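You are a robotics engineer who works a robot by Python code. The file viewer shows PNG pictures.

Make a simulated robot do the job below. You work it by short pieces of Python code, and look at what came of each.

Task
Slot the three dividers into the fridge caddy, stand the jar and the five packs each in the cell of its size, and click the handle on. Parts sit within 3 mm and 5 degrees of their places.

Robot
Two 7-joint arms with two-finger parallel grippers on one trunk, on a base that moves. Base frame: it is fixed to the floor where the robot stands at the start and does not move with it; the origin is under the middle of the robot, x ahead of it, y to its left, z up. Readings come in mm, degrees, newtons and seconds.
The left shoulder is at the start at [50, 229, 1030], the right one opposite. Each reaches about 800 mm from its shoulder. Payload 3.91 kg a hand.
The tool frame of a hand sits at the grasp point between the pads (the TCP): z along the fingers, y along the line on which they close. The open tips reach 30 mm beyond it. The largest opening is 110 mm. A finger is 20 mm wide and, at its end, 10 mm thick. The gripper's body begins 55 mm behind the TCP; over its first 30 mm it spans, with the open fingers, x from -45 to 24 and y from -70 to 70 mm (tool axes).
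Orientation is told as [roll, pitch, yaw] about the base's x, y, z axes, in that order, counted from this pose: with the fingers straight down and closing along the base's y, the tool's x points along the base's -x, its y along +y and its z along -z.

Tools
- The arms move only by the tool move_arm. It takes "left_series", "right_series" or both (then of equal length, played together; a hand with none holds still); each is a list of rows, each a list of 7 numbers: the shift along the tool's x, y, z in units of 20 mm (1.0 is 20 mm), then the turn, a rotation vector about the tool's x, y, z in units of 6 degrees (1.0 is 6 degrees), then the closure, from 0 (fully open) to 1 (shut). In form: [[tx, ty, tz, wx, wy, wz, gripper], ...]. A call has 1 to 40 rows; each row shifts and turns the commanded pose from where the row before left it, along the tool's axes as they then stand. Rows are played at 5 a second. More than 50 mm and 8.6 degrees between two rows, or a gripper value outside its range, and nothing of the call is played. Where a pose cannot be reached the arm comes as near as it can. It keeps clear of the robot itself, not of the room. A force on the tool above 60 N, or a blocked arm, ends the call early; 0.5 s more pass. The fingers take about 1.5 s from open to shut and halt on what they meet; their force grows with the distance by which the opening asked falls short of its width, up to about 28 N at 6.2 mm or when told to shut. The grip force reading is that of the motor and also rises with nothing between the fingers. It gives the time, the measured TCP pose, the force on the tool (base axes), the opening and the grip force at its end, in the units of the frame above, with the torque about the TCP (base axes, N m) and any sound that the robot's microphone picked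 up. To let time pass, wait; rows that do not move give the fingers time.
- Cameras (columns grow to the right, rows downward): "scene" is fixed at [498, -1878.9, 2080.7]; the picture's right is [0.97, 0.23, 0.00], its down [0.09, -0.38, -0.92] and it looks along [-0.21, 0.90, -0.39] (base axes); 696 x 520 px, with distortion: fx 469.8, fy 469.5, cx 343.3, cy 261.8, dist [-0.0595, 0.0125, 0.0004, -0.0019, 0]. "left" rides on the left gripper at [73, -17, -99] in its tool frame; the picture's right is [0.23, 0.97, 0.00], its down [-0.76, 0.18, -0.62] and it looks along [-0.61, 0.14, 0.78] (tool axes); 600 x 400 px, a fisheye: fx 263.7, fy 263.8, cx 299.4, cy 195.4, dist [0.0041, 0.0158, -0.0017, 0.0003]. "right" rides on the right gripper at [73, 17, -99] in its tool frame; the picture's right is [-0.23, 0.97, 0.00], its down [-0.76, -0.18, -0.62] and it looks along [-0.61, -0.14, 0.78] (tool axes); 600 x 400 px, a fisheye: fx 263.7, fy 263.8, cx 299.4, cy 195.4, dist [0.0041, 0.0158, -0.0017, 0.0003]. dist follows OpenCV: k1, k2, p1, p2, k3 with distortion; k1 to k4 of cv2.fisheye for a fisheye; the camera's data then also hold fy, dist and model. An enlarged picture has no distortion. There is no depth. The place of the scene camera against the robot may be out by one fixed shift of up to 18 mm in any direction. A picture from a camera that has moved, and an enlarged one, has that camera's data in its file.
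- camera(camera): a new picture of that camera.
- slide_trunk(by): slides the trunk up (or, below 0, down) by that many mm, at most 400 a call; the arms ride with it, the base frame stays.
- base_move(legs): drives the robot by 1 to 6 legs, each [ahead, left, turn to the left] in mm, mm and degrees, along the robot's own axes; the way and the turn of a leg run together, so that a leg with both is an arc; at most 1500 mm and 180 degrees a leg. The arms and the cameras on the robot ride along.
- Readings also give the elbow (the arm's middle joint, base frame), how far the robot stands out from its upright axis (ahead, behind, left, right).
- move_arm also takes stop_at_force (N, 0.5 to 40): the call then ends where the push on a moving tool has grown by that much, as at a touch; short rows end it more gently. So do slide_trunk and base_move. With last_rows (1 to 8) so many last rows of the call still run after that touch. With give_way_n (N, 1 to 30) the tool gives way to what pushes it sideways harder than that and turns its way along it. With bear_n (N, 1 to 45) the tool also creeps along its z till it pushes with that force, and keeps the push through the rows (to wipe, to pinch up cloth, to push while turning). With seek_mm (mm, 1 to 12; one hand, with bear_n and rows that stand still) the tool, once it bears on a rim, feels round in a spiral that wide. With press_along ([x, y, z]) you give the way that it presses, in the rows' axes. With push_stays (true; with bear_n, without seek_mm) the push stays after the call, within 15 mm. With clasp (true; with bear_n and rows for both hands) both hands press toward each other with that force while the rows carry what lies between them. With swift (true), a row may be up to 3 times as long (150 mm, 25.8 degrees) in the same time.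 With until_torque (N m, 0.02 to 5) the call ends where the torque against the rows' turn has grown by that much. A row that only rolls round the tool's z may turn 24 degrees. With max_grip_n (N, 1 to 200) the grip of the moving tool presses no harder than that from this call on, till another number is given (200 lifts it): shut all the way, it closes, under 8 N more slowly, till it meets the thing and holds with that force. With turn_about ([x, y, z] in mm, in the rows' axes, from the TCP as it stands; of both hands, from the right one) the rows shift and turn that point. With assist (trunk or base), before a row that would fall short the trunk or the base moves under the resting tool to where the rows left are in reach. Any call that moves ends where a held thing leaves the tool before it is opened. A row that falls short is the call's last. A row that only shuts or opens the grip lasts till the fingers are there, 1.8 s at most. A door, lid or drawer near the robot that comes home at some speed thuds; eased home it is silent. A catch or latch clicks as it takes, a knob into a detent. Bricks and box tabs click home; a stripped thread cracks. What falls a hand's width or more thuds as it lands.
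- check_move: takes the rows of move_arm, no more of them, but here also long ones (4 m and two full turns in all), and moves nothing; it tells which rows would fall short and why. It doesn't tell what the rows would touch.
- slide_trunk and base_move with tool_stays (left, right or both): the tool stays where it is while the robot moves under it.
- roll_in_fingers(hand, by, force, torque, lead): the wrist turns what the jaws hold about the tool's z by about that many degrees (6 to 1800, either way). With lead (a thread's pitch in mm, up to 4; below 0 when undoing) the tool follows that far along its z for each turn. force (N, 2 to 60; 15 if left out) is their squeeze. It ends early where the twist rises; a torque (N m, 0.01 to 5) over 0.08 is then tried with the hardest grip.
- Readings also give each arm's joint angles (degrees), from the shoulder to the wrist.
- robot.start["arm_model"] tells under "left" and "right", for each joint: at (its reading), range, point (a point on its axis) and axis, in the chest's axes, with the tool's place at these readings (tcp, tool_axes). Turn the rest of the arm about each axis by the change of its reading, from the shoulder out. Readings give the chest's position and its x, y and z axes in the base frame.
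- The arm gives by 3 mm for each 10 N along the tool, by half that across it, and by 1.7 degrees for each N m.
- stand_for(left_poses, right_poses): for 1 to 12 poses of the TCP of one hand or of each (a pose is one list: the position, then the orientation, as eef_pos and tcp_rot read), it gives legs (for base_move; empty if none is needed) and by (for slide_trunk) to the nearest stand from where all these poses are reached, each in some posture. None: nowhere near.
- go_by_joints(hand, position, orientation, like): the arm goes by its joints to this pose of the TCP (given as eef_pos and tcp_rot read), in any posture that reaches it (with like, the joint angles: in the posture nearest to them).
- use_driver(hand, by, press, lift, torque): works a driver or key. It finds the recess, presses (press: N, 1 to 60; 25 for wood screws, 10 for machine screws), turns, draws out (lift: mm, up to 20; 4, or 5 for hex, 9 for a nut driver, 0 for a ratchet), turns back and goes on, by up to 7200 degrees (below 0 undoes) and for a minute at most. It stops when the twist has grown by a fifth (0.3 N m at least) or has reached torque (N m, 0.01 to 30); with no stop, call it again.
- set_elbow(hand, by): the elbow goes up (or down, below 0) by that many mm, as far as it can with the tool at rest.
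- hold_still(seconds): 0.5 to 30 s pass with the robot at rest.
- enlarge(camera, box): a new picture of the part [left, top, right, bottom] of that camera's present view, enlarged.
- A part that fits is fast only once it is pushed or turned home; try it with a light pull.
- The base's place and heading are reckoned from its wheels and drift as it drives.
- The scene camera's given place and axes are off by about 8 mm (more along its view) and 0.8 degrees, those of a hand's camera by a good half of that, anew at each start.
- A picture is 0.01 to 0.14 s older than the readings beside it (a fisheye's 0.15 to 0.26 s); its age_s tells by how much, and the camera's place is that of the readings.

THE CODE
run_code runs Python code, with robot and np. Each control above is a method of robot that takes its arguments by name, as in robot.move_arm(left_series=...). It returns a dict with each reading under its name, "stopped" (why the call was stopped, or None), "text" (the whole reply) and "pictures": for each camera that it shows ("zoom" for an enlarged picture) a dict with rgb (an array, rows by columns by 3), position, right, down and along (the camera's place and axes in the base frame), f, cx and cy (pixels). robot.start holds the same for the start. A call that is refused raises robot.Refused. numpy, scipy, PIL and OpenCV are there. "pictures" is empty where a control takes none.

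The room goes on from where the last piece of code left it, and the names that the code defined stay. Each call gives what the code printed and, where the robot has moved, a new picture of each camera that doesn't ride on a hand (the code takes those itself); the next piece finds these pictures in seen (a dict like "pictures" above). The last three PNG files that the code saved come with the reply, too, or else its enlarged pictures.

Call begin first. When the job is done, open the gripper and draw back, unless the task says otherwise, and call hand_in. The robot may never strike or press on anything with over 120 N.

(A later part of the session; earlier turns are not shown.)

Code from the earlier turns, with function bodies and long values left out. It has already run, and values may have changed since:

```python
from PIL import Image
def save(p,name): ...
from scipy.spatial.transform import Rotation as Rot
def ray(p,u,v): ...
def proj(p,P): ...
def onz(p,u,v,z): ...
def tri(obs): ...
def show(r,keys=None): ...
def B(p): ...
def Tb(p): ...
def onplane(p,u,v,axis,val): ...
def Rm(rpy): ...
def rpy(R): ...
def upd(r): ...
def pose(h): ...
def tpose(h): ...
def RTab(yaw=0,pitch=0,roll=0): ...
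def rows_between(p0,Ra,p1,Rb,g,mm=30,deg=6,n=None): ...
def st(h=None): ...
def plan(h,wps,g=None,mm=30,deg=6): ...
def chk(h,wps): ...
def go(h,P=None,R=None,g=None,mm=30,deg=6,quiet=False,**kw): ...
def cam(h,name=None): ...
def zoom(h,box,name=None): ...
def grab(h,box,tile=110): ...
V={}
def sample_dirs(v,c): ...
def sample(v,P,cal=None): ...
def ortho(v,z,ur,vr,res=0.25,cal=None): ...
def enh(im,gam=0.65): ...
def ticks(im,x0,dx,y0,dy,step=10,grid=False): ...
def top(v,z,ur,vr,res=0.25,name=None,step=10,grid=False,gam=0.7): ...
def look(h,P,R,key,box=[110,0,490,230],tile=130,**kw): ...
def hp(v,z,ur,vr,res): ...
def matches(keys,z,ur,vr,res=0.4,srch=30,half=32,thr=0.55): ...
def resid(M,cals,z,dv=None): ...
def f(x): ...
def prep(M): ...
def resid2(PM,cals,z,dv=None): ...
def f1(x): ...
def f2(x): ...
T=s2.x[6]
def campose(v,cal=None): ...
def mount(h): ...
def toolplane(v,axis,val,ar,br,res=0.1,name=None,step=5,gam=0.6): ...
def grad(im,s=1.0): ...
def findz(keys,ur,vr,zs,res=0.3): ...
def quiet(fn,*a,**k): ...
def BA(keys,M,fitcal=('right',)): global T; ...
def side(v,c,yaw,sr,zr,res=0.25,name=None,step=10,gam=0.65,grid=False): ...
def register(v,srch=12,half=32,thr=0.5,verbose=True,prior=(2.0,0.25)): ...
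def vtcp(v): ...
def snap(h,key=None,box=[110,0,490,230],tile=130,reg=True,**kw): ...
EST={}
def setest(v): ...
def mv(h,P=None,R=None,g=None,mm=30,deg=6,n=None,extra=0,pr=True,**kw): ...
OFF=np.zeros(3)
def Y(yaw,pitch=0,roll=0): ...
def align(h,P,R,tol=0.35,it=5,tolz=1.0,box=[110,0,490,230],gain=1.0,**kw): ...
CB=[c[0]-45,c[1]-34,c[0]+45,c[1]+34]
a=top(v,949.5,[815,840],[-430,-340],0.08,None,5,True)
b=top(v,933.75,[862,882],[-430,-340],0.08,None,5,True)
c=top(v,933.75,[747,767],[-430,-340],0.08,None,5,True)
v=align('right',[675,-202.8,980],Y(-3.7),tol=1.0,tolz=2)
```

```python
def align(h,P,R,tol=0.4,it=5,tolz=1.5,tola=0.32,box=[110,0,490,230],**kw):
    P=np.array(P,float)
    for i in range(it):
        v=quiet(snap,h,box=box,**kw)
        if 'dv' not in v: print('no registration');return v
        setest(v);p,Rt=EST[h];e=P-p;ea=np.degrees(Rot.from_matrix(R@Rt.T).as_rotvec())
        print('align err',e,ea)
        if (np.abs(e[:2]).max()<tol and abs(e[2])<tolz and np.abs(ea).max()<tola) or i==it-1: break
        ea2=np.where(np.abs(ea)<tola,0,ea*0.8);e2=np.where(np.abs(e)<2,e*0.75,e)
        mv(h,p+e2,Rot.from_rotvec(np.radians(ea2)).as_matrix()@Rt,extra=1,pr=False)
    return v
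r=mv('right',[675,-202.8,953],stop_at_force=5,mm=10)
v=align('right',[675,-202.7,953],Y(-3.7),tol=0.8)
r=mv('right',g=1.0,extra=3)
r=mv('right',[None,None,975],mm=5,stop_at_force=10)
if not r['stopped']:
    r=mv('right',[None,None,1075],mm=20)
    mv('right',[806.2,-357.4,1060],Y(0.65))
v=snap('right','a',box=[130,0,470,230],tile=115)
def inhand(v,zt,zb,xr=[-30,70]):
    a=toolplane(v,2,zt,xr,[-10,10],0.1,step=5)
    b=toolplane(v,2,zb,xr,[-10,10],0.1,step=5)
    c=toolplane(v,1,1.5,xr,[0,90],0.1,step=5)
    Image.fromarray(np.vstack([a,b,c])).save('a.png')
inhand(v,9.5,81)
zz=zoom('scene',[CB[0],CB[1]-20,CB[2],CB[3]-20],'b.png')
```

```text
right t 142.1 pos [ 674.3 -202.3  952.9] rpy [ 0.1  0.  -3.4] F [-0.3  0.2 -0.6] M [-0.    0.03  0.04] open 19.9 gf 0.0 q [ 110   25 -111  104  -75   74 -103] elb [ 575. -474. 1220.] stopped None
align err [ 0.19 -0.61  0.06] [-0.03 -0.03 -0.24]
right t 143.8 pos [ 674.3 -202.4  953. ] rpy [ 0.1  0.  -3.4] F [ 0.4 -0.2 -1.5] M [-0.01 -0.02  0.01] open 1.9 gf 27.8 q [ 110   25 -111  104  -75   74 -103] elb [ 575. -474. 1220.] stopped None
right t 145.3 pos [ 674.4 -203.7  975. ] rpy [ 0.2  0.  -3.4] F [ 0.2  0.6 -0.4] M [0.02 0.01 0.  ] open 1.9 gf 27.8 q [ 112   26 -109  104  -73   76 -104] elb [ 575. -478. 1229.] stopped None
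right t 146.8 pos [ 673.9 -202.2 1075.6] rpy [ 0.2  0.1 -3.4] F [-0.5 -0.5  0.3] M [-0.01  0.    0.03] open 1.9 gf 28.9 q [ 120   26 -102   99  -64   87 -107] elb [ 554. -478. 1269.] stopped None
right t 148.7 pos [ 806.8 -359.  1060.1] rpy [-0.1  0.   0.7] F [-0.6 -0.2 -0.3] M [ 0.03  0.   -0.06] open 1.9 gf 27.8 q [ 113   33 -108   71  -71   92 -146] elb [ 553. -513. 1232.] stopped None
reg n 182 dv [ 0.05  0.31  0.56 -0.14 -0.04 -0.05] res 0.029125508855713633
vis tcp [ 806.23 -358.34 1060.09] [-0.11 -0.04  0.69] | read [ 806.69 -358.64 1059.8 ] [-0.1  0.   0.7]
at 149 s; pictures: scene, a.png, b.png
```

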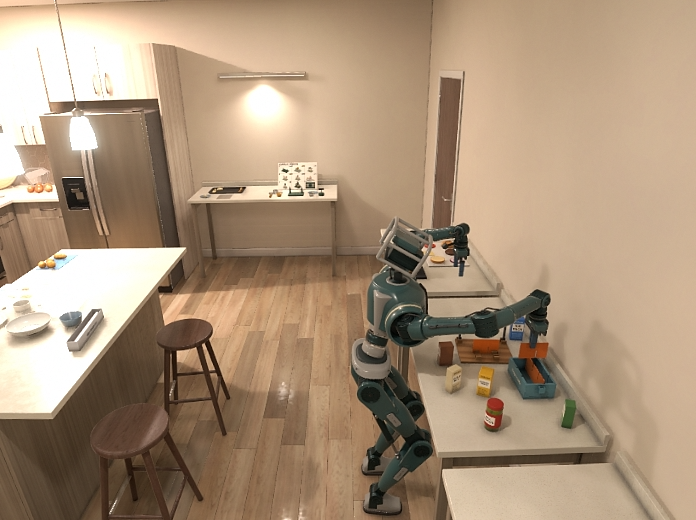

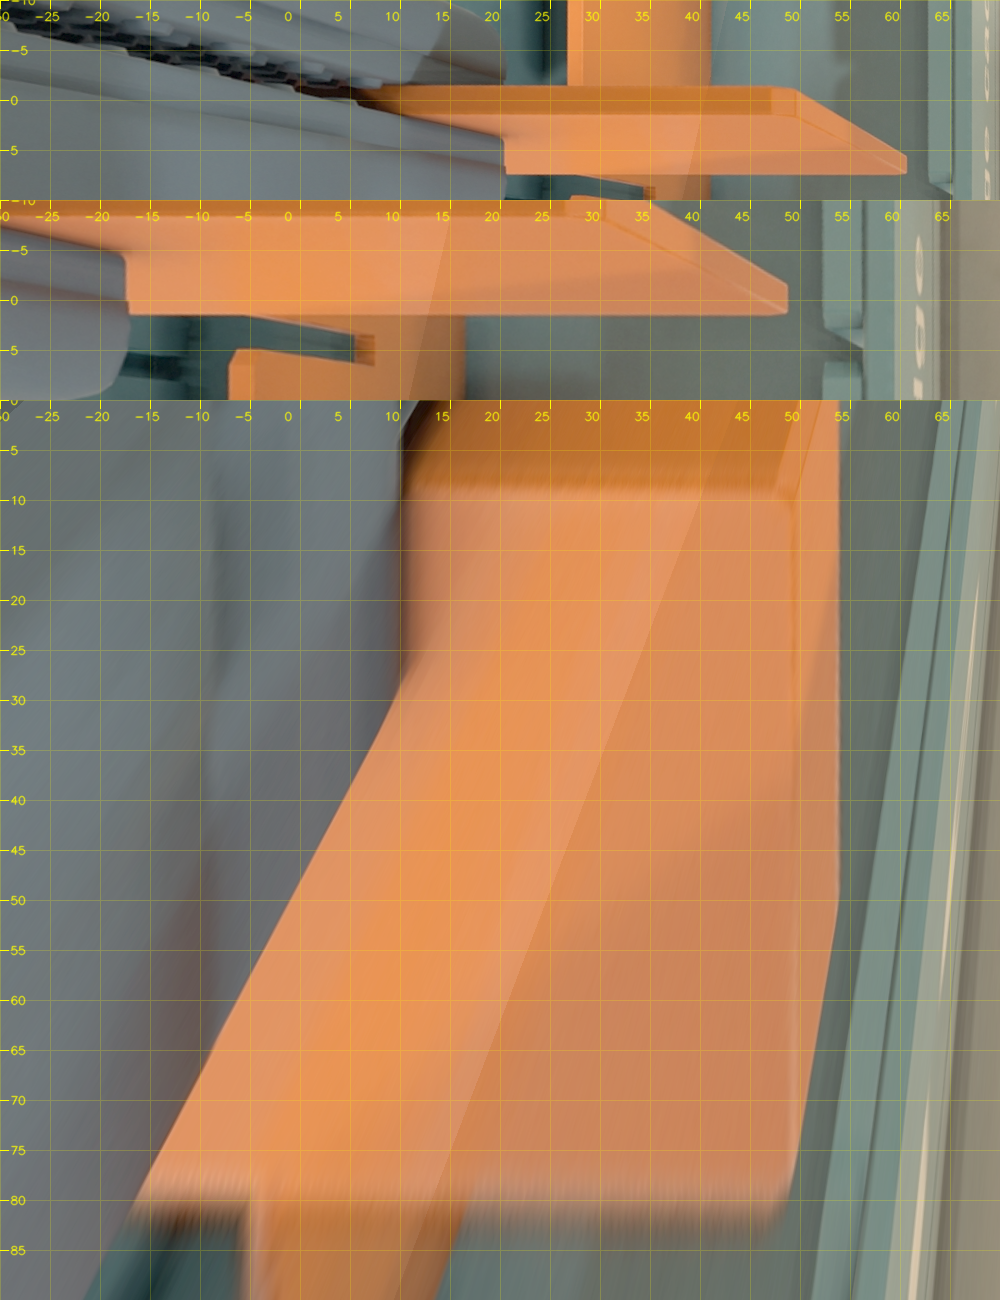

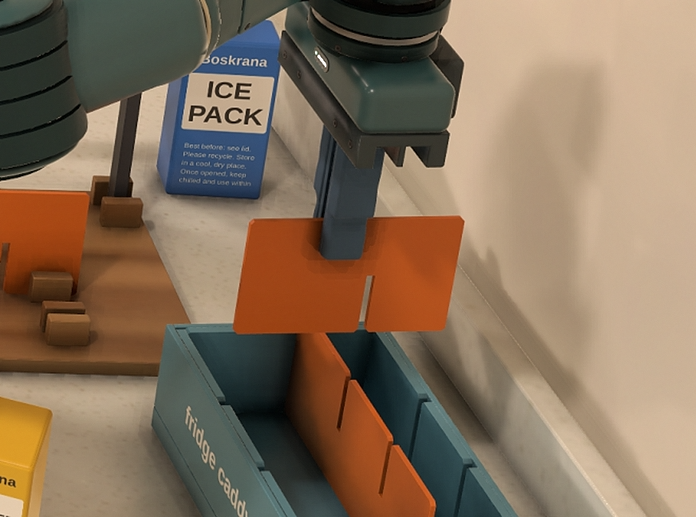

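```python
setest(v)
mv('right',[806.3,-357.4,1034],Y(0.65),mm=10)
v=align('right',[806.3,-357.4,1034],Y(0.65),tol=0.5)
r=mv('right',[806.3,-357.4,1018],mm=2,stop_at_force=4,extra=1)
v=align('right',[806.3,-357.4,1018],Y(0.65),tol=0.4)
st('right')
top(v,935,[745,800],[-385,-330],0.08,'a.png',5)
zz=zoom('scene',[CB[0]+10,CB[1],CB[2]-10,CB[3]-15],'b.png')
```

```text
right t 150.1 pos [ 805.3 -358.5 1034.8] rpy [-0.1 -0.1  0.7] F [ 0.6 -0.4  0.4] M [ 0.01  0.03 -0.01] open 1.9 gf 27.8 q [ 111   34 -108   73  -72   89 -144] elb [ 552. -520. 1217.] stopped None
align err [ 1.28  0.66 -0.32] [ 0.11  0.06 -0.03]
align err [ 0.29  0.79 -0.44] [ 0.09  0.07 -0.01]
align err [ 0.3  -0.35 -0.23] [ 0.1   0.05 -0.02]
right t 154.8 pos [ 807.5 -355.3 1019. ] rpy [-0.1  0.   0.7] F [ 0.1 -0.2 -0.3] M [-0.   -0.01  0.02] open 1.9 gf 27.9 q [ 109   34 -108   74  -73   88 -144] elb [ 552. -517. 1215.] stopped None
align err [ 0.23 -1.99 -0.45] [ 0.1   0.04 -0.01]
align err [ 0.18  0.08 -0.52] [ 0.1   0.05 -0.01]
right t 156.3 pos [ 806.1 -357.6 1018.8] rpy [-0.1  0.   0.7] F [ 0.3 -0.1 -0.5] M [ 0.    0.01 -0.01] open 1.9 gf 28.0 q [ 109   35 -108   74  -73   88 -144] elb [ 551. -521. 1212.] stopped None
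at 156 s; pictures: scene, a.png, b.png
```

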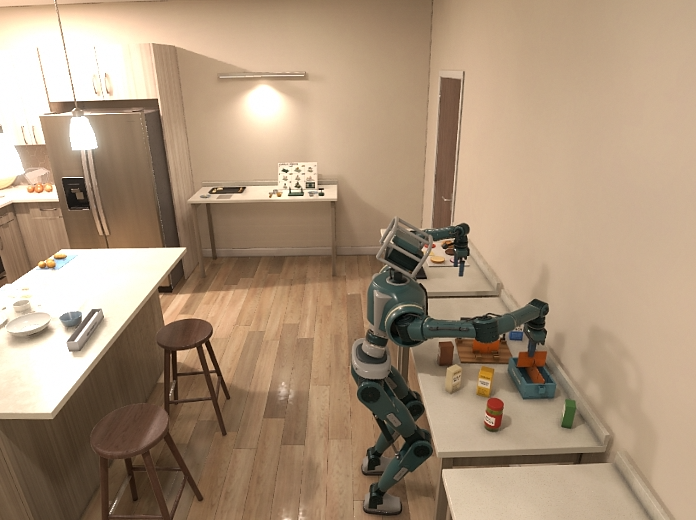

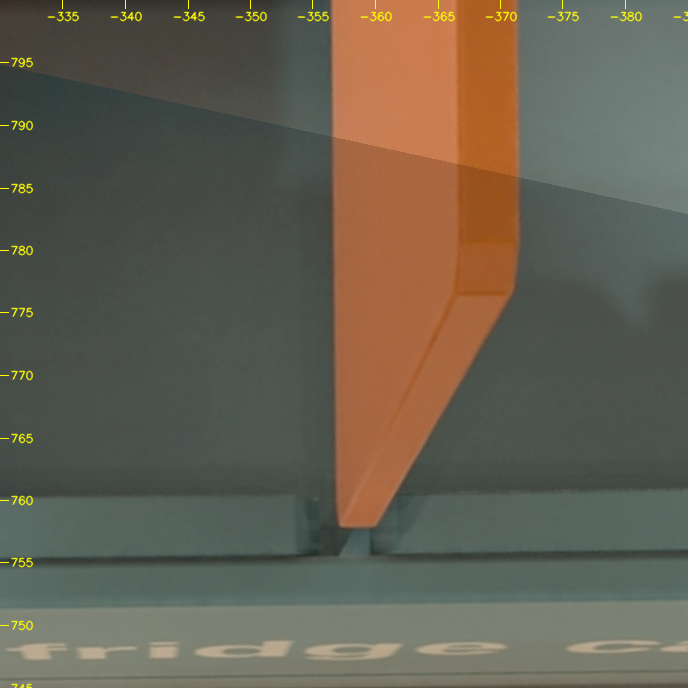

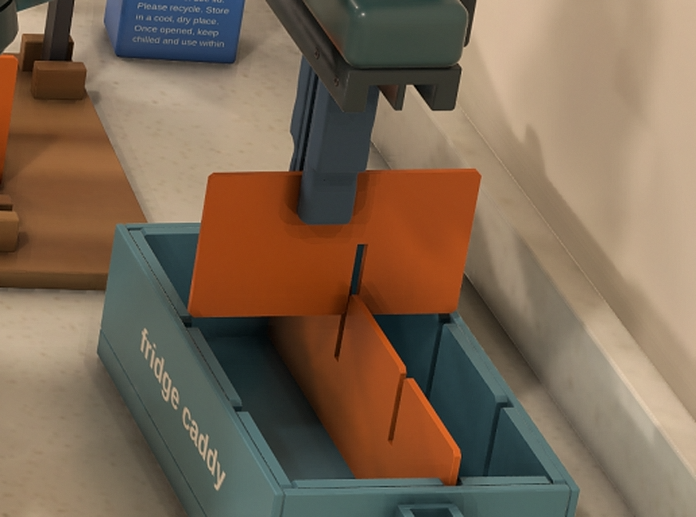

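```python
r=mv('right',[806.0,-357.3,1000],mm=2,stop_at_force=5,extra=1)
if not r['stopped']:
    v=snap('right');setest(v)
    r=mv('right',[806.2,-357.4,975],mm=2,stop_at_force=6,extra=1)
if not r['stopped']:
    v=snap('right');setest(v)
    r=mv('right',[806.2,-357.4,954],mm=2,stop_at_force=6,extra=1)
v=snap('right');st('right')
zz=zoom('scene',[CB[0]+10,CB[1],CB[2]-10,CB[3]-15],'b.png')
```

```text
right t 158.7 pos [ 807.2 -357.5  997.4] rpy [-0.1  0.   0.7] F [ 0.1 -0.1 -0.5] M [-0.01  0.    0.01] open 1.9 gf 27.8 q [ 107   35 -109   75  -74   86 -144] elb [ 557. -523. 1204.] stopped None
reg n 145 dv [ 0.18  1.23 -0.19 -0.09  0.01  0.07] res 0.03501009334604532
vis tcp [ 806.15 -357.3   999.23] [-0.11 -0.03  0.66] | read [ 807.16 -357.52  997.7 ] [-0.1  0.   0.7]
right t 162.2 pos [ 807.1 -359.1  973.5] rpy [-0.1 -0.1  0.7] F [ 0.1 -0.1 -1.1] M [0.   0.   0.05] open 1.9 gf 28.3 q [ 105   35 -109   75  -76   83 -143] elb [ 558. -524. 1196.] stopped None
reg n 97 dv [-0.66 -0.86  0.98 -0.15 -0.06  0.03] res 0.03511505445624152
vis tcp [ 806.2  -357.65  974.15] [-0.08 -0.07  0.69] | read [ 807.08 -359.15  973.5 ] [-0.1 -0.1  0.7]
** estimate reset; wanted [ 806.2 -357.4  954. ]
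right t 165.6 pos [ 807.1 -356.7  958.5] rpy [-0.1  0.   0.7] F [-0.2  0.7  1.2] M [-0.    0.04  0.  ] open 1.9 gf 27.7 q [ 103   35 -109   76  -76   82 -143] elb [ 558. -523. 1186.] stopped stopped in row 12 (right hand): the force on the tool changed by as much as was asked; the commanded pose now lies on the row's line, as far along as the tool got
reg n 68 dv [-0.34  0.38  0.49 -0.09 -0.05  0.  ] res 0.03055095892710824
vis tcp [ 806.29 -357.39  959.08] [-0.1  -0.01  0.66] | read [ 807.06 -356.67  958.5 ] [-0.1  0.   0.7]
right t 166.1 pos [ 807.1 -356.7  958.5] rpy [-0.1  0.   0.7] F [-0.3 -0.7  0. ] M [ 0.02 -0.    0.  ] open 1.9 gf 28.1 q [ 103   35 -109   76  -76   82 -143] elb [ 558. -523. 1186.] stopped None
at 166 s; pictures: scene, b.png
```

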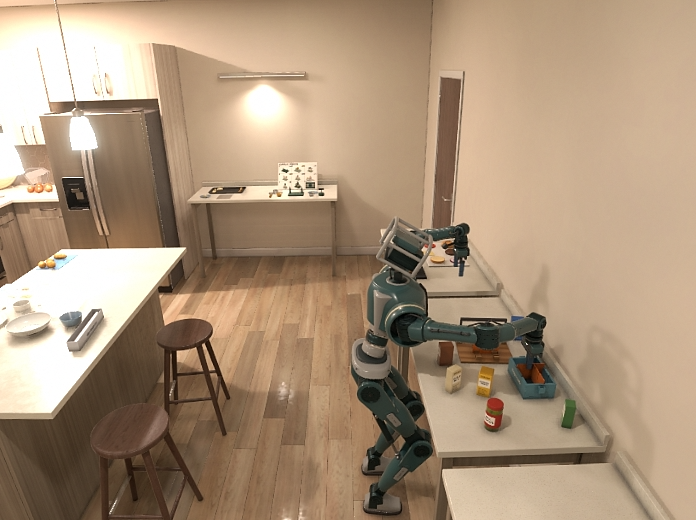

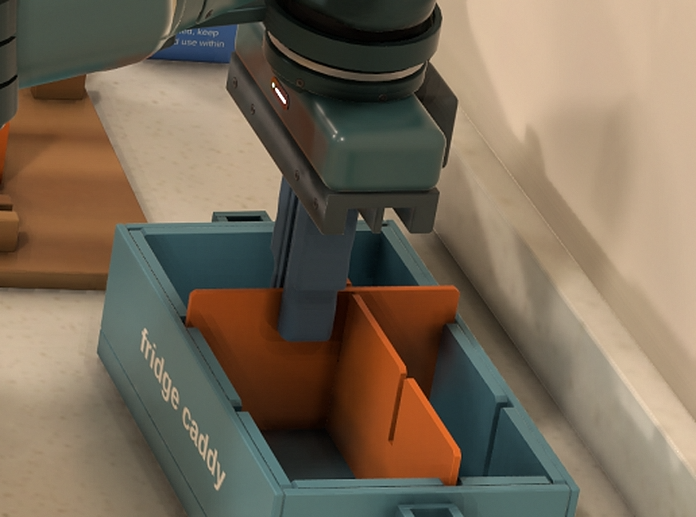

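```python
setest(v)
r=mv('right',g=0.85,extra=2)
r=mv('right',[None,None,1040],mm=15)
mv('right',[678,-157.9,1060],Y(-3.7),g=0.82)
mv('right',[678,-157.9,981],Y(-3.7))
v=align('right',[678,-157.9,981],Y(-3.7),tol=1.0,tolz=2)
top(v,943.5,[600,760],[-200,-110],0.2,'b.png',10,True)
r=mv('right',[678,-157.9,953],stop_at_force=5,mm=10)
assert not r['stopped']
v=align('right',[678,-157.9,953],Y(-3.7),tol=0.8)
r=mv('right',g=1.0,extra=3)
r=mv('right',[None,None,975],mm=5,stop_at_force=10)
if not r['stopped']:
    r=mv('right',[None,None,1075],mm=20)
    mv('right',[807,-416.1,1070],Y(0.65))
v=snap('right','a',box=[130,0,470,230],tile=115)
inhand(v,9.5,81)
zz=zoom('scene',[CB[0],CB[1]-15,CB[2],CB[3]-15],'c.png')
```

```text
right t 167.1 pos [ 807.1 -356.6  958.5] rpy [-0.1  0.   0.7] F [0.6 0.4 0.4] M [-0.04 -0.02  0.01] open 16.9 gf 0.1 q [ 103   35 -109   76  -76   82 -143] elb [ 558. -523. 1186.] stopped None
right t 168.7 pos [ 806.9 -358.8 1039.8] rpy [-0.1  0.   0.7] F [0.1 0.9 1.3] M [ 0.01  0.03 -0.01] open 16.9 gf 0.0 q [ 110   34 -106   72  -73   91 -145] elb [ 552. -519. 1217.] stopped None
right t 170.7 pos [ 678.7 -157.3 1057.3] rpy [ 0.1 -0.1 -3.5] F [-0.4  1.  -0.1] M [ 0.01  0.03 -0.02] open 19.9 gf 0.0 q [ 116   18 -101   94  -66   86 -104] elb [ 572. -440. 1262.] stopped None
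right t 171.8 pos [ 676.8 -157.8  978.4] rpy [ 0.1  0.  -3.4] F [-0.2 -0.1 -0.4] M [ 0.    0.01 -0.01] open 19.9 gf 0.0 q [ 109   18 -107   98  -73   77 -101] elb [ 586. -438. 1229.] stopped None
align err [-0.57  0.66  2.15] [-0.11  0.05 -0.26]
align err [-0.76 -0.25 -0.4 ] [-0.12  0.07 -0.24]
right t 174.7 pos [ 678.6 -158.5  952.7] rpy [ 0.1 -0.1 -3.4] F [-0.6  0.2  0.4] M [ 0.02  0.03 -0.02] open 19.9 gf 0.2 q [ 107   18 -108   98  -76   75 -100] elb [ 592. -434. 1213.] stopped None
align err [ 0.12  0.72 -0.2 ] [-0.12  0.08 -0.27]
right t 176.6 pos [ 678.5 -158.7  952.9] rpy [ 0.1 -0.1 -3.4] F [ 0.1 -0.1  0.7] M [-0.01 -0.02 -0.01] open 1.9 gf 28.5 q [ 107   18 -108   98  -76   75 -100] elb [ 592. -434. 1213.] stopped None
right t 178.0 pos [ 676.8 -157.6  975.4] rpy [ 0.2 -0.1 -3.4] F [-0.5  0.3 -0.1] M [-0.01 -0.03  0.01] open 1.9 gf 27.9 q [ 109   18 -106   98  -74   78 -101] elb [ 585. -439. 1222.] stopped None
right t 179.4 pos [ 677.  -156.5 1076.4] rpy [ 0.2 -0.1 -3.4] F [-0.4 -0.4  0.5] M [-0.03  0.01 -0.01] open 1.9 gf 28.5 q [ 117   18 -100   93  -64   88 -104] elb [ 568. -439. 1268.] stopped None
right t 181.9 pos [ 805.3 -415.3 1070.3] rpy [-0.3  0.1  0.3] F [-0.1  1.6 -1. ] M [-0.03  0.02  0.02] open 1.9 gf 28.2 q [ 112   39 -104   70  -74   96 -151] elb [ 535. -542. 1221.] stopped None
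reg n 225 dv [-0.8   1.31 -0.33 -0.12 -0.01 -0.01] res 0.030990198806875924
vis tcp [ 804.61 -415.5  1070.59] [-0.31 -0.06  0.25] | read [ 805.45 -415.65 1070.1 ] [-0.3  0.   0.3]
at 182 s; pictures: scene, b.png, a.png, c.png
```

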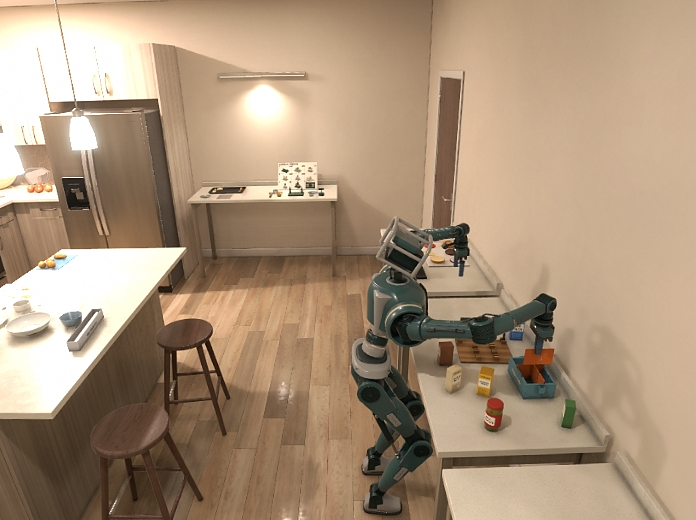

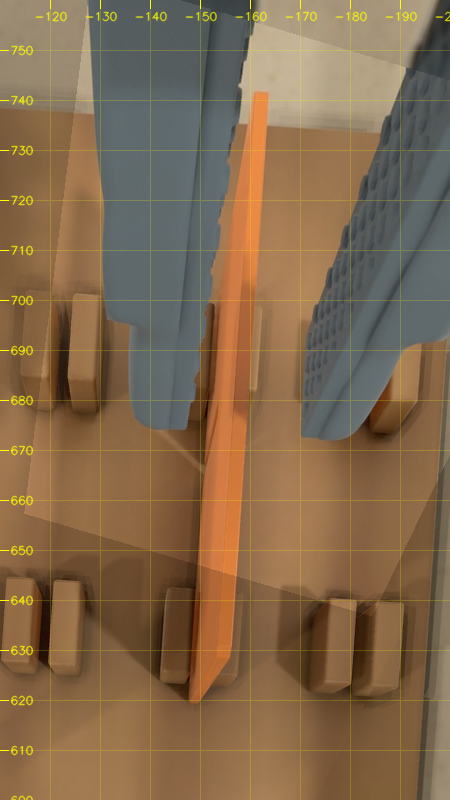

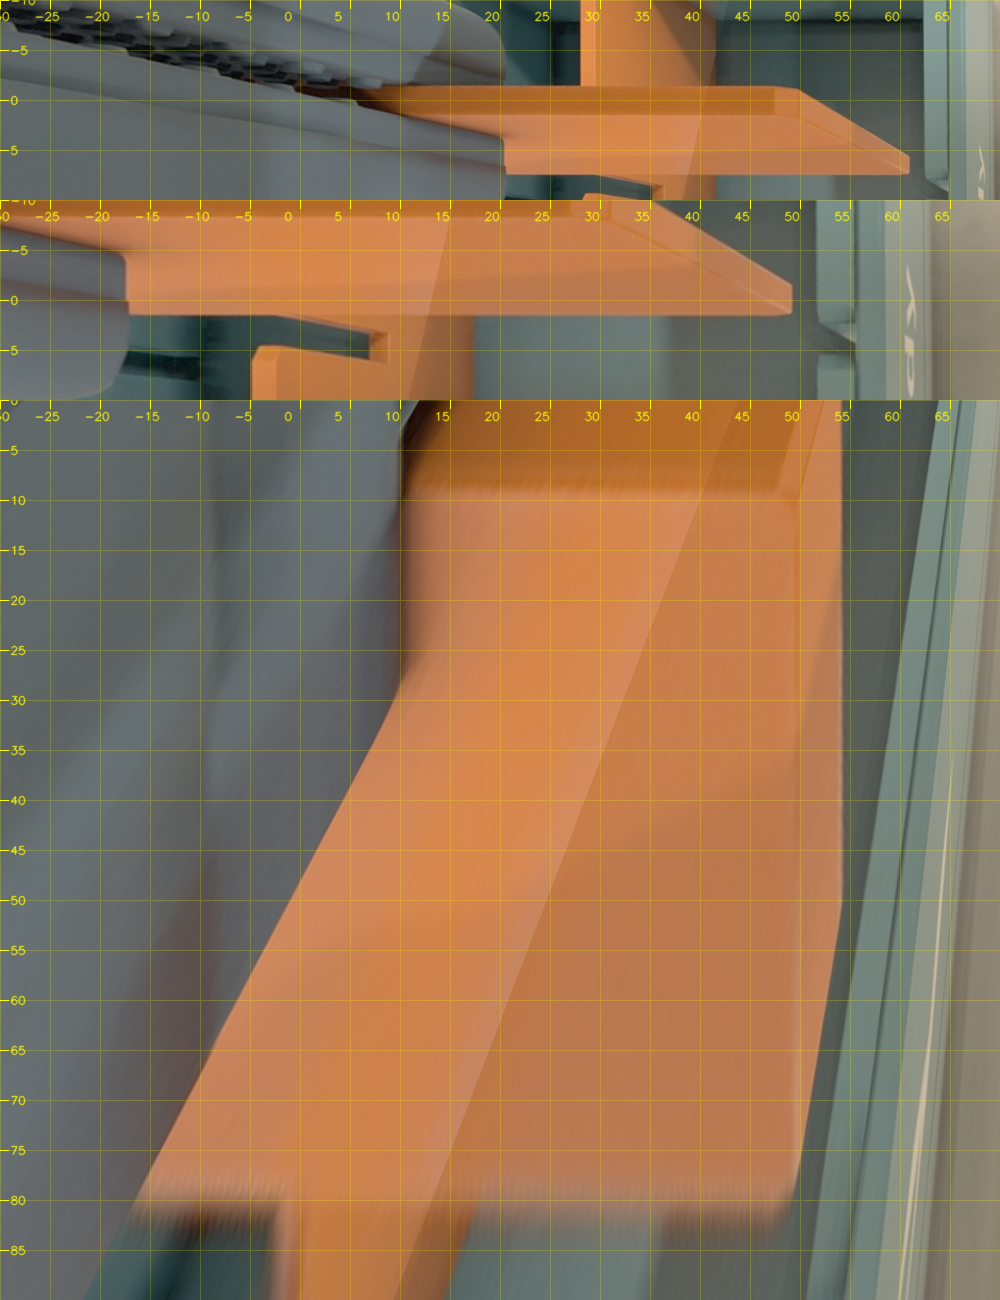

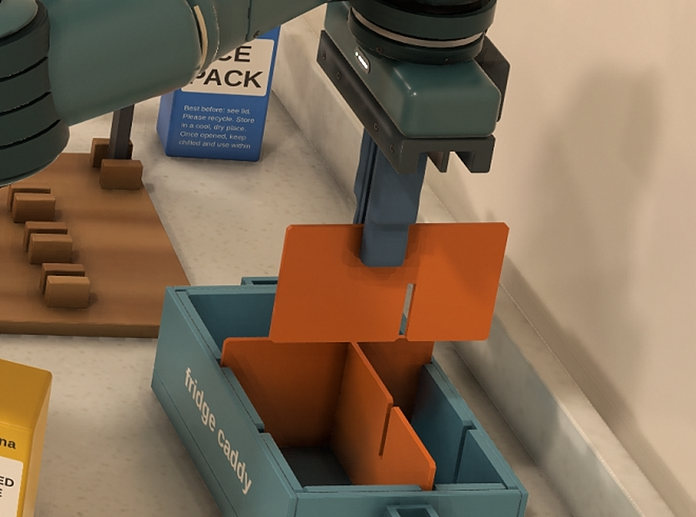

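```python
setest(v)
mv('right',[807.2,-416.0,1034],Y(0.65),mm=10)
v=align('right',[807.2,-416.0,1034],Y(0.65),tol=0.5,tola=0.25)
r=mv('right',[807.2,-416.0,1018],mm=2,stop_at_force=4,extra=1)
v=align('right',[807.2,-415.9,1018],Y(0.65),tol=0.4)
st('right')
top(v,937,[745,800],[-445,-390],0.08,'a.png',5)
zz=zoom('scene',[CB[0]+10,CB[1]+5,CB[2]-10,CB[3]-10],'b.png')
```

```text
right t 183.5 pos [ 807.9 -415.7 1033.7] rpy [0.2 0.1 1. ] F [-0.3  0.3  0.1] M [ 0.03 -0.02  0.03] open 1.9 gf 27.6 q [ 110   40 -107   71  -74   91 -152] elb [ 536. -546. 1210.] stopped None
align err [-0.48  0.26 -0.4 ] [-0.14 -0.1  -0.32]
align err [-0.45 -0.66 -0.4 ] [-0.14 -0.1   0.2 ]
align err [ 0.53  0.28 -0.37] [-0.14 -0.09  0.19]
align err [ 0.52  0.34 -0.33] [-0.14 -0.1   0.2 ]
align err [-0.49 -0.71  0.81] [-0.14 -0.11  0.2 ]
right t 190.2 pos [ 807.9 -415.2 1018.1] rpy [0.1 0.2 0.5] F [ 0.  -0.4  0.5] M [-0.   -0.01  0.02] open 1.9 gf 28.1 q [ 109   41 -107   72  -75   90 -151] elb [ 534. -550. 1205.] stopped None
align err [ 0.73 -0.26 -0.5 ] [-0.14 -0.1   0.21]
align err [ 0.7  -0.36 -0.55] [-0.13 -0.1   0.19]
align err [-0.32  0.66  0.57] [-0.13 -0.1   0.2 ]
align err [-0.3   0.65  0.51] [-0.14 -0.1   0.2 ]
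align err [ 0.72 -0.32 -0.44] [-0.14 -0.1   0.2 ]
right t 194.7 pos [ 805.8 -415.5 1019. ] rpy [0.1 0.2 0.5] F [ 0.3 -0.2  0.1] M [-0.01  0.   -0.01] open 1.9 gf 27.9 q [ 108   41 -107   72  -75   90 -151] elb [ 536. -549. 1205.] stopped None
at 195 s; pictures: scene, a.png, b.png
```

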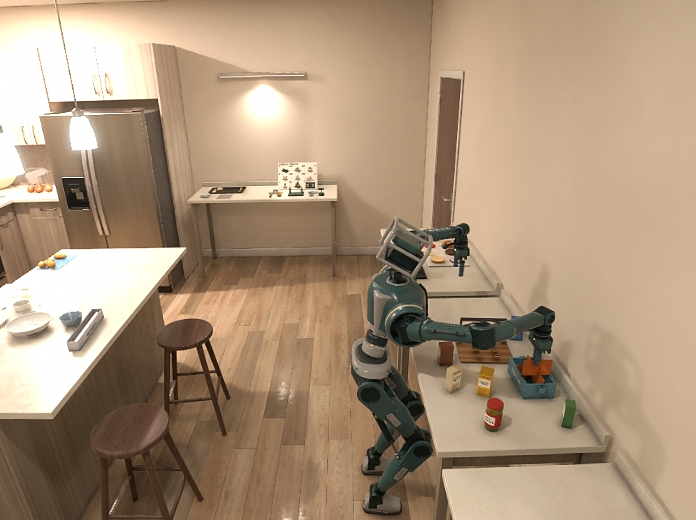

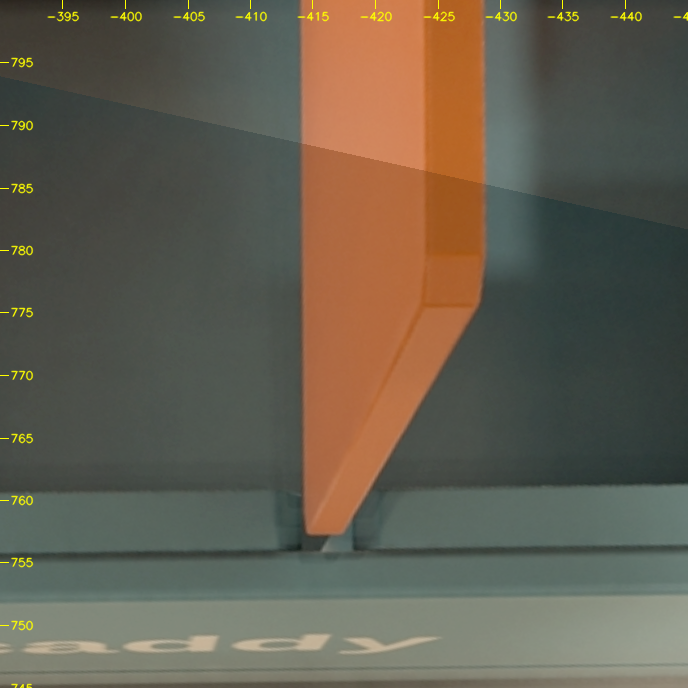

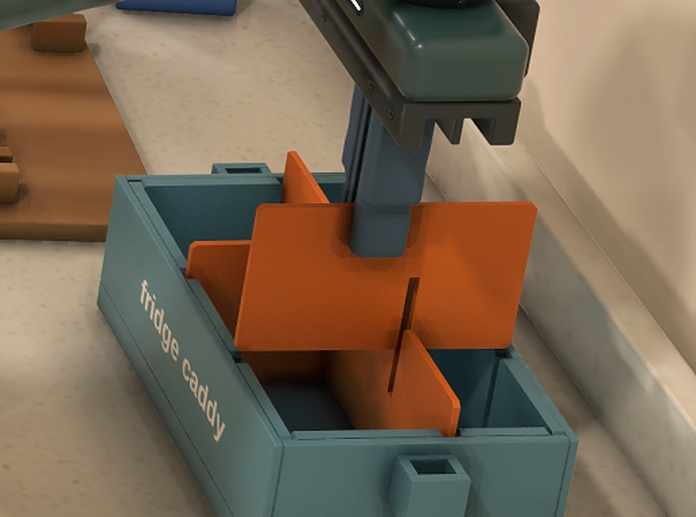

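```python
r=mv('right',[807.0,-415.8,1000],mm=2,stop_at_force=5,extra=1)
if not r['stopped']:
    v=snap('right');setest(v)
    r=mv('right',[807.1,-416,975],mm=2,stop_at_force=6,extra=1)
if not r['stopped']:
    v=snap('right');setest(v)
    r=mv('right',[807.1,-416,954],mm=2,stop_at_force=6,extra=1)
v=snap('right');st('right')
zz=zoom('scene',[CB[0]+10,CB[1]+5,CB[2]-10,CB[3]-10],'b.png')
```

```text
right t 197.2 pos [ 808.8 -415.6 1000.1] rpy [0.2 0.4 0.5] F [-3.7  0.3  0.4] M [-0.07  0.16  0.02] open 1.9 gf 27.7 q [ 107   41 -108   72  -76   88 -151] elb [ 536. -548. 1197.] stopped None
reg n 155 dv [-0.21  0.28  1.09 -0.11  0.04  0.08] res 0.031609939608074455
vis tcp [ 807.82 -415.62 1000.36] [0.08 0.35 0.49] | read [ 808.84 -415.65  999.9 ] [0.2 0.4 0.5]
right t 200.8 pos [ 809.  -415.4  973.6] rpy [0.1 0.2 0.6] F [-2.7  0.3  0. ] M [-0.03  0.1   0.06] open 1.9 gf 28.2 q [ 104   41 -108   73  -77   85 -150] elb [ 540. -549. 1186.] stopped None
reg n 121 dv [ 0.07  0.72  0.46 -0.08  0.01  0.08] res 0.027376463907785364
vis tcp [ 807.49 -415.52  974.48] [0.07 0.24 0.55] | read [ 809.01 -415.38  973.4 ] [0.1 0.2 0.6]
** estimate reset; wanted [ 807.1 -416.   954. ]
right t 204.1 pos [ 809.1 -416.3  959.1] rpy [0.1 0.1 0.5] F [-2.5 -0.2  0. ] M [-0.01  0.02  0.01] open 1.9 gf 28.5 q [ 102   41 -108   74  -78   84 -150] elb [ 540. -547. 1178.] stopped stopped in row 11 (right hand): the force on the tool changed by as much as was asked; the commanded pose now lies on the row's line, as far along as the tool got
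reg n 93 dv [-0.19  0.01  0.25 -0.11 -0.04  0.02] res 0.03192648173217094
vis tcp [ 807.41 -415.68  959.58] [0.1  0.15 0.48] | read [ 809.09 -416.32  959.1 ] [0.1 0.1 0.5]
right t 204.6 pos [ 809.1 -416.3  959.1] rpy [0.1 0.1 0.5] F [-4.  -0.8  0.7] M [-0.06  0.06  0.05] open 1.9 gf 27.9 q [ 102   41 -108   74  -78   84 -150] elb [ 540. -547. 1178.] stopped None
at 205 s; pictures: scene, b.png
```

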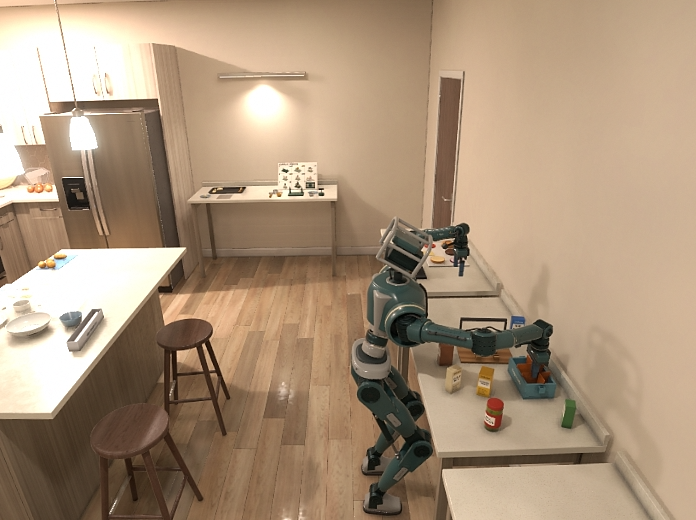

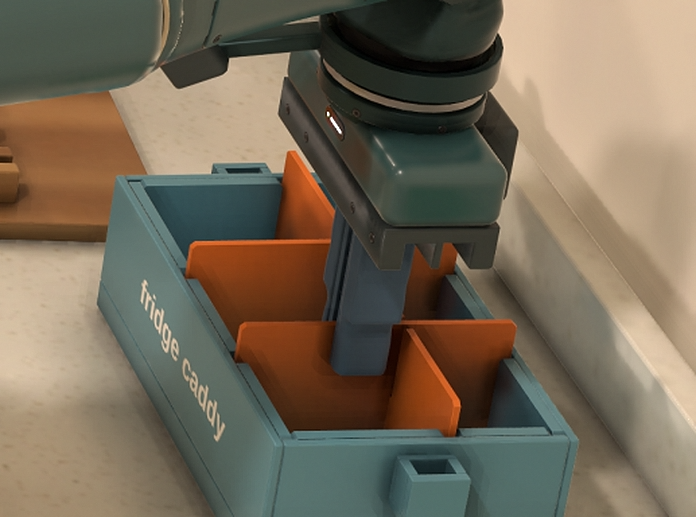

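```python
setest(v)
r=mv('right',[806.8,None,959],extra=1)
r=mv('right',g=0.85,extra=2)
r=mv('right',[None,None,1030],mm=15)
mv('right',[835,-385,1060],Y(0,12),g=0)
v=snap('right','cad2',tile=115)
top(v,949.5,[740,890],[-500,-260],0.2,'a.png',10,False)
zz=zoom('scene',CB,'b.png')
chk('right',[([800,-560,1060],RTab(-16.7,0))])
chk('right',[([866,-622,1020],RTab(-16.7,0)),([866,-622,965],RTab(-16.7,0))])
chk('right',[([866,-622,1020],RTab(-16.7,-12)),([866,-622,965],RTab(-16.7,-12))])
```

```text
right t 205.0 pos [ 809.  -416.3  958.8] rpy [ 0.1 -0.1  0.5] F [-1.8  0.3  1.8] M [-0.03 -0.09 -0.02] open 1.9 gf 28.1 q [ 102   42 -108   74  -78   83 -150] elb [ 541. -550. 1178.] stopped None
right t 206.2 pos [ 808.6 -415.9  958.3] rpy [0.  0.5 0.5] F [-0.6 -0.4 -0.4] M [ 0.01  0.01 -0.05] open 16.6 gf 0.0 q [ 102   41 -108   74  -78   84 -150] elb [ 542. -552. 1181.] stopped None
right t 207.7 pos [ 807.5 -415.3 1027.4] rpy [0.  0.4 0.5] F [-0.1  0.  -0.3] M [ 0.03 -0.02  0.01] open 16.6 gf 0.2 q [ 108   40 -105   71  -76   92 -151] elb [ 539. -547. 1208.] stopped None
right t 208.8 pos [ 835.9 -384.3 1059.6] rpy [ 0.1 12.1  0.1] F [ 0.6 -0.4  0.2] M [-0.03  0.02 -0.02] open 99.2 gf 1.4 q [ 106   21 -105   40  -70  108 -162] elb [ 587. -456. 1209.] stopped None
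reg n 279 dv [-0.14  0.69 -0.5  -0.12  0.05 -0.01] res 0.030607266931269805
vis tcp [ 835.3  -384.17 1058.  ] [ 0.18 12.23  0.1 ] | read [ 835.91 -384.13 1059.5 ] [ 0.1 12.1  0.1]
every row is in reach
right hand would fall short: row 2, 3, 4 (row 2: joint 7 at its end (1 is at the shoulder); short by 6.0 mm and 0.0 degrees; no clear posture reaches the last pose from here; it does with the base 100.0 mm ahead and 0.0 to the left; it does with the tool turned by [-2.0, -30.0, 0.0] degrees about the base axes; with assist the robot looks for a place from which the rows are in reach)
every row is in reach
at 209 s; pictures: scene, a.png, b.png
```

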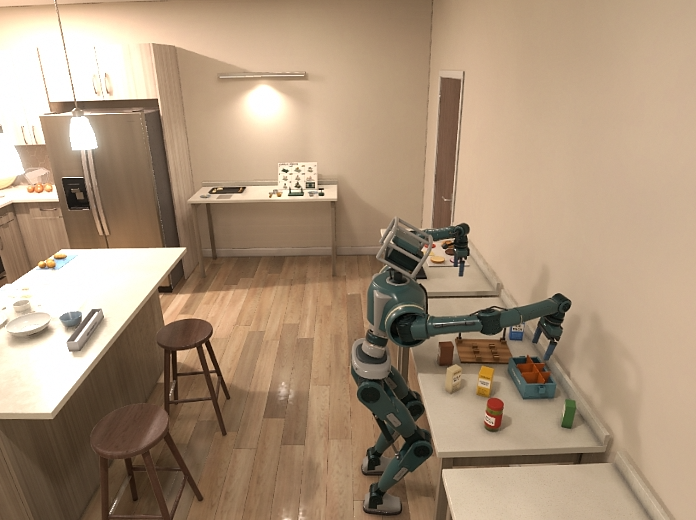

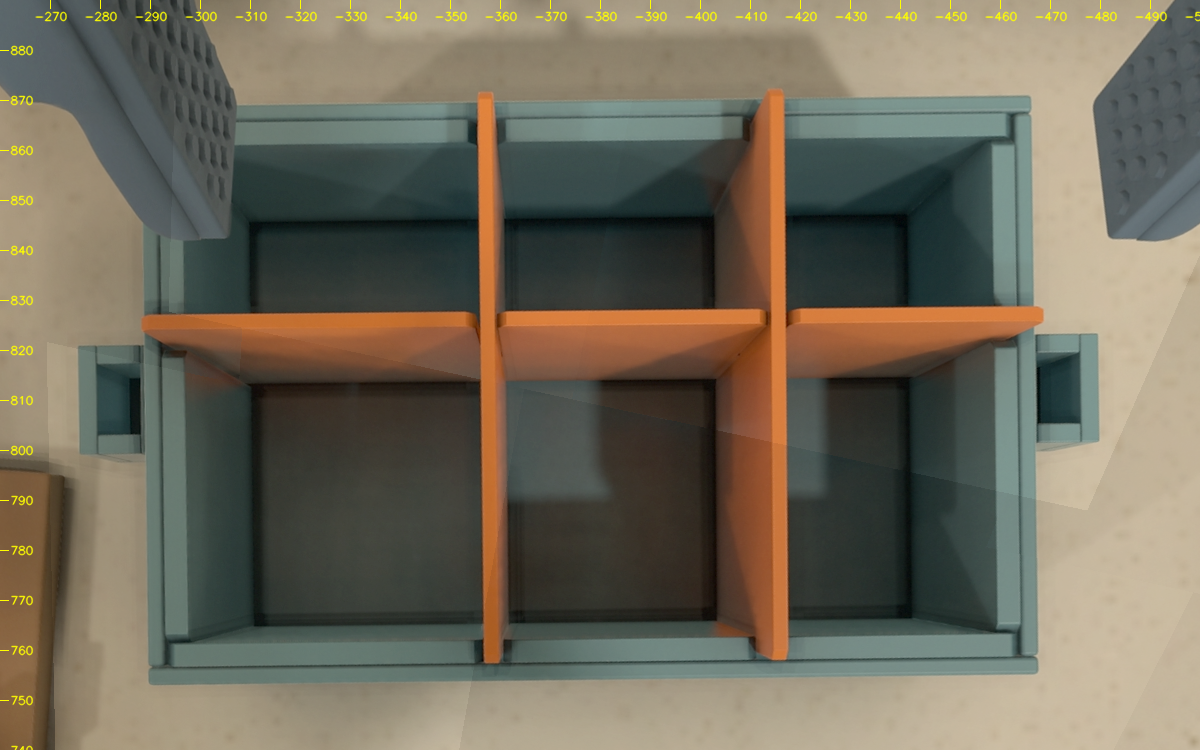

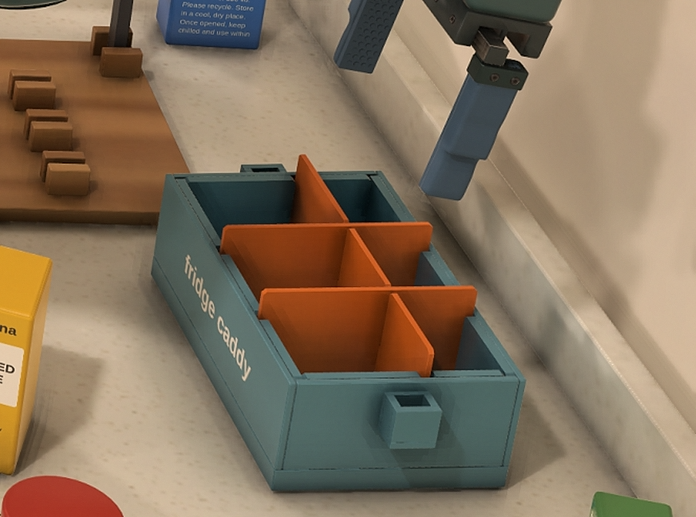

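```python
setest(v)
CELL={}
def cad(a,b):
    t=np.radians(0.72);return np.array([814.1+a*np.cos(t)-b*np.sin(t),-378.6+a*np.sin(t)+b*np.cos(t)])
for n_,(a,b) in dict(jar=(-21.35,54.55),cheese=(-21.35,-8),brown=(-21.35,-62.55),ice=(33.25,54.55),mayo=(33.25,-8),green=(33.25,-62.55)).items(): CELL[n_]=cad(a,b)
print(CELL)
mv('right',[810,-570,1060],Y(-16.7,0))
v1=snap('right','g1');setest(v1)
mv('right',[860,-620,1020],Y(-16.7,-12))
v2=snap('right','g2');setest(v2)
V['_a']=v1;V['_b']=v2
zt=findz(['_a','_b'],[835,900],[-655,-590],np.arange(950,965,0.25),0.25);print(zt)
Image.fromarray(np.hstack([top(x,zt[0],[830,905],[-660,-585],0.125,None,5,True) for x in (v1,v2)])).save('a.png')
save(v2['full'],'b.png')
```

```text
{'jar': array([ 792.07, -324.32]), 'cheese': array([ 792.85, -386.87]), 'brown': array([ 793.54, -441.41]), 'ice': array([ 846.66, -323.64]), 'mayo': array([ 847.45, -386.18]), 'green': array([ 848.13, -440.73])}
right t 211.2 pos [ 811.7 -571.  1059.2] rpy [ -0.1  -0.1 -16.6] F [-0.2  0.5  0.2] M [ 0.03  0.02 -0.01] open 109.9 gf 0.1 q [ 111   47 -108   53  -77   97 -159] elb [ 511. -574. 1205.] stopped None
reg n 177 dv [-0.03 -1.06 -0.98  0.03 -0.17  0.02] res 0.037074406237280755
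vis tcp [ 810.39 -570.14 1059.52] [ -0.12   0.   -16.68] | read [ 811.82 -570.49 1059.2 ] [ -0.2   0.  -16.6]
right t 212.7 pos [ 861.1 -620.1 1019.7] rpy [  0.2 -12.1 -16.6] F [-0.1  0.8 -1.2] M [ 0.04  0.01 -0.02] open 109.9 gf 0.2 q [ 105   46 -106   43  -81   82 -167] elb [ 522. -568. 1184.] stopped None
reg n 79 dv [-1.36 -1.3  -1.31 -0.03  0.07 -0.06] res 0.03266927851058199
vis tcp [ 859.75 -618.85 1020.57] [  0.37 -12.13 -16.74] | read [ 860.87 -620.32 1019.9 ] [  0.3 -12.2 -16.6]
(np.float64(957.25), 0.65)
at 213 s; pictures: scene, a.png, b.png
```

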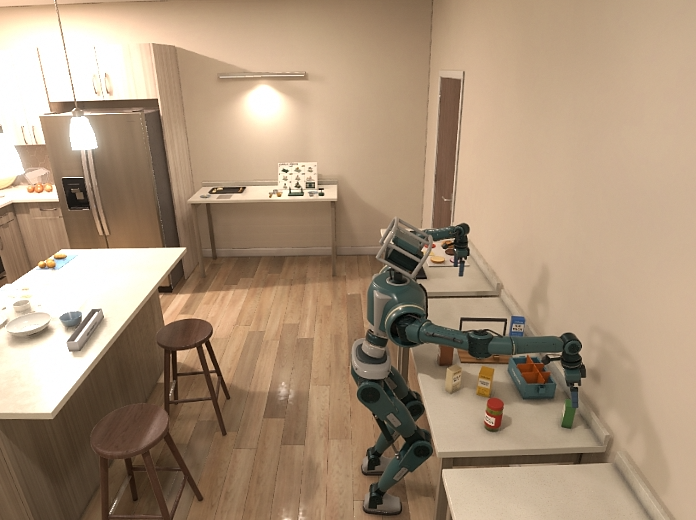

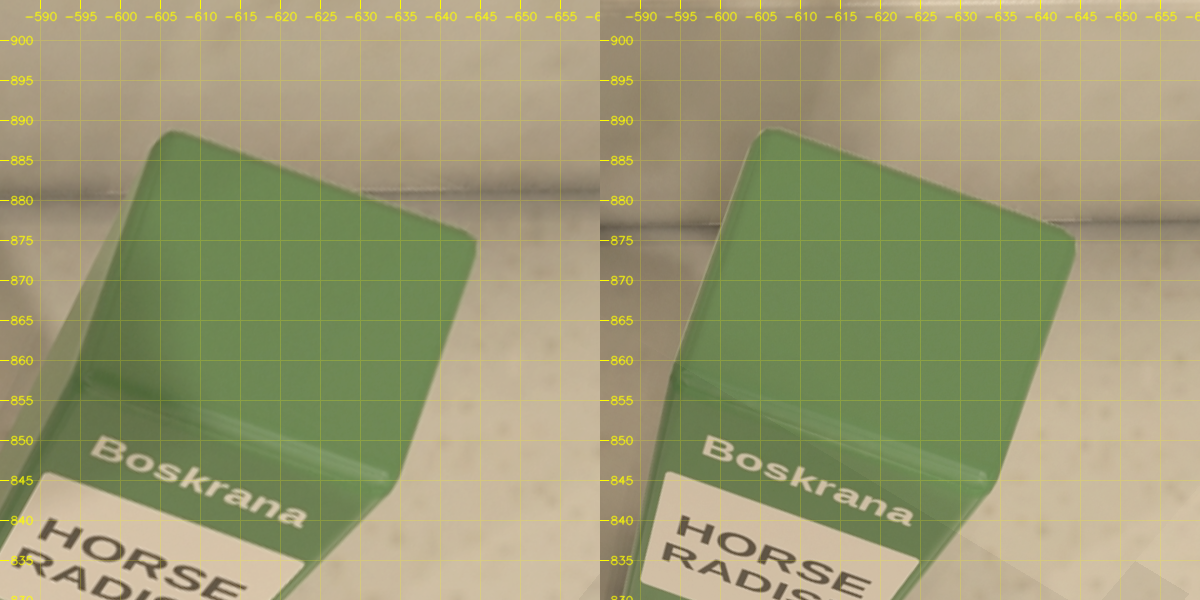

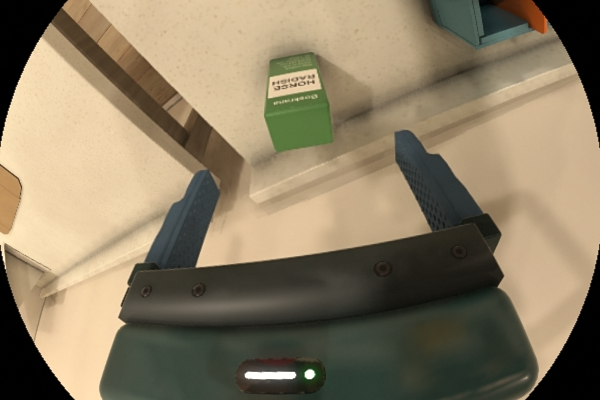

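```python
HOLD={}
def tcp_for(c,ztop,yaw,depth,pitch=0):
    R=Y(yaw,pitch);zt=R[:,2]
    tipz=ztop-depth+10*abs(np.sin(np.radians(pitch)))
    k=(ztop-tipz)/2/abs(zt[2])
    mid=np.array([c[0],c[1],(ztop+tipz)/2])
    return mid-(30-k)*zt,R
def approach(h,c,ztop,yaw,w,depth,pitch=0,gap=16,box=[110,0,490,230]):
    P,R=tcp_for(c,ztop,yaw,depth,pitch);print('grasp at',P)
    mv(h,P+[0,0,depth+12],R,g=1-(w+gap)/110,extra=2)
    v=align(h,P+[0,0,depth+12],R,tol=1.5,tolz=3,tola=0.6,box=box)
    r=mv(h,P,R,mm=8,stop_at_force=4)
    assert not r['stopped']
    v=align(h,P,R,tol=0.8,tolz=0.9,tola=0.6,box=box,it=4)
    return v
def close(h,c,ztop,yaw,f=15,lift=25):
    p,Rt=EST[h]
    r=mv(h,g=1.0,extra=7,max_grip_n=f)
    ot=Rt.T@(np.array([c[0],c[1],ztop])-p);ot[1]=0
    Ro=Rt.T@Rot.from_euler('z',rpy(Rt)[2],degrees=True).as_matrix()
    HOLD[h]=dict(o=ot,R=Ro,H=ztop-T,w=r[h+'_opening']);print(HOLD[h]['o'],HOLD[h]['H'])
    r=mv(h,[None,None,p[2]+lift],mm=5,extra=4)
    return r
G=dict(c=(866.3,-619.3),z=957.5,yaw=-19.2)
v=approach('right',G['c'],G['z'],G['yaw'],42.6,20,-12)
save(v['full'],'b.png')
S=cam('scene')
def sz(P,w=45,name='c.png'):
    c=proj(S,B(np.array(P)+OFF*0))[0];return zoom('scene',[c[0]-w,c[1]-w*0.75,c[0]+w,c[1]+w*0.75],name)
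sz([866,-619,950]);
```

```text
grasp at [ 862.21 -617.88  968.92]
right t 214.1 pos [ 862.  -617.7 1000.1] rpy [ -0.2 -12.1 -19.2] F [-0.9  0.2 -0.4] M [-0.   -0.06  0.03] open 58.0 gf 0.1 q [ 103   46 -107   44  -82   80 -164] elb [ 529. -569. 1176.] stopped None
align err [ 0.2   0.42 -0.33] [ 0.12 -0.03  0.04]
right t 216.4 pos [ 864.8 -619.1  970. ] rpy [ -0.2 -12.  -19.2] F [-1.2  0.2 -0.2] M [ 0.01  0.04 -0.01] open 58.0 gf 0.0 q [  99   46 -107   44  -82   76 -164] elb [ 526. -570. 1163.] stopped None
align err [-1.12  1.23 -0.64] [ 0.13 -0.    0.01]
align err [-0.    0.51 -0.61] [ 0.12 -0.03  0.02]
at 218 s; pictures: scene, b.png, c.png
```

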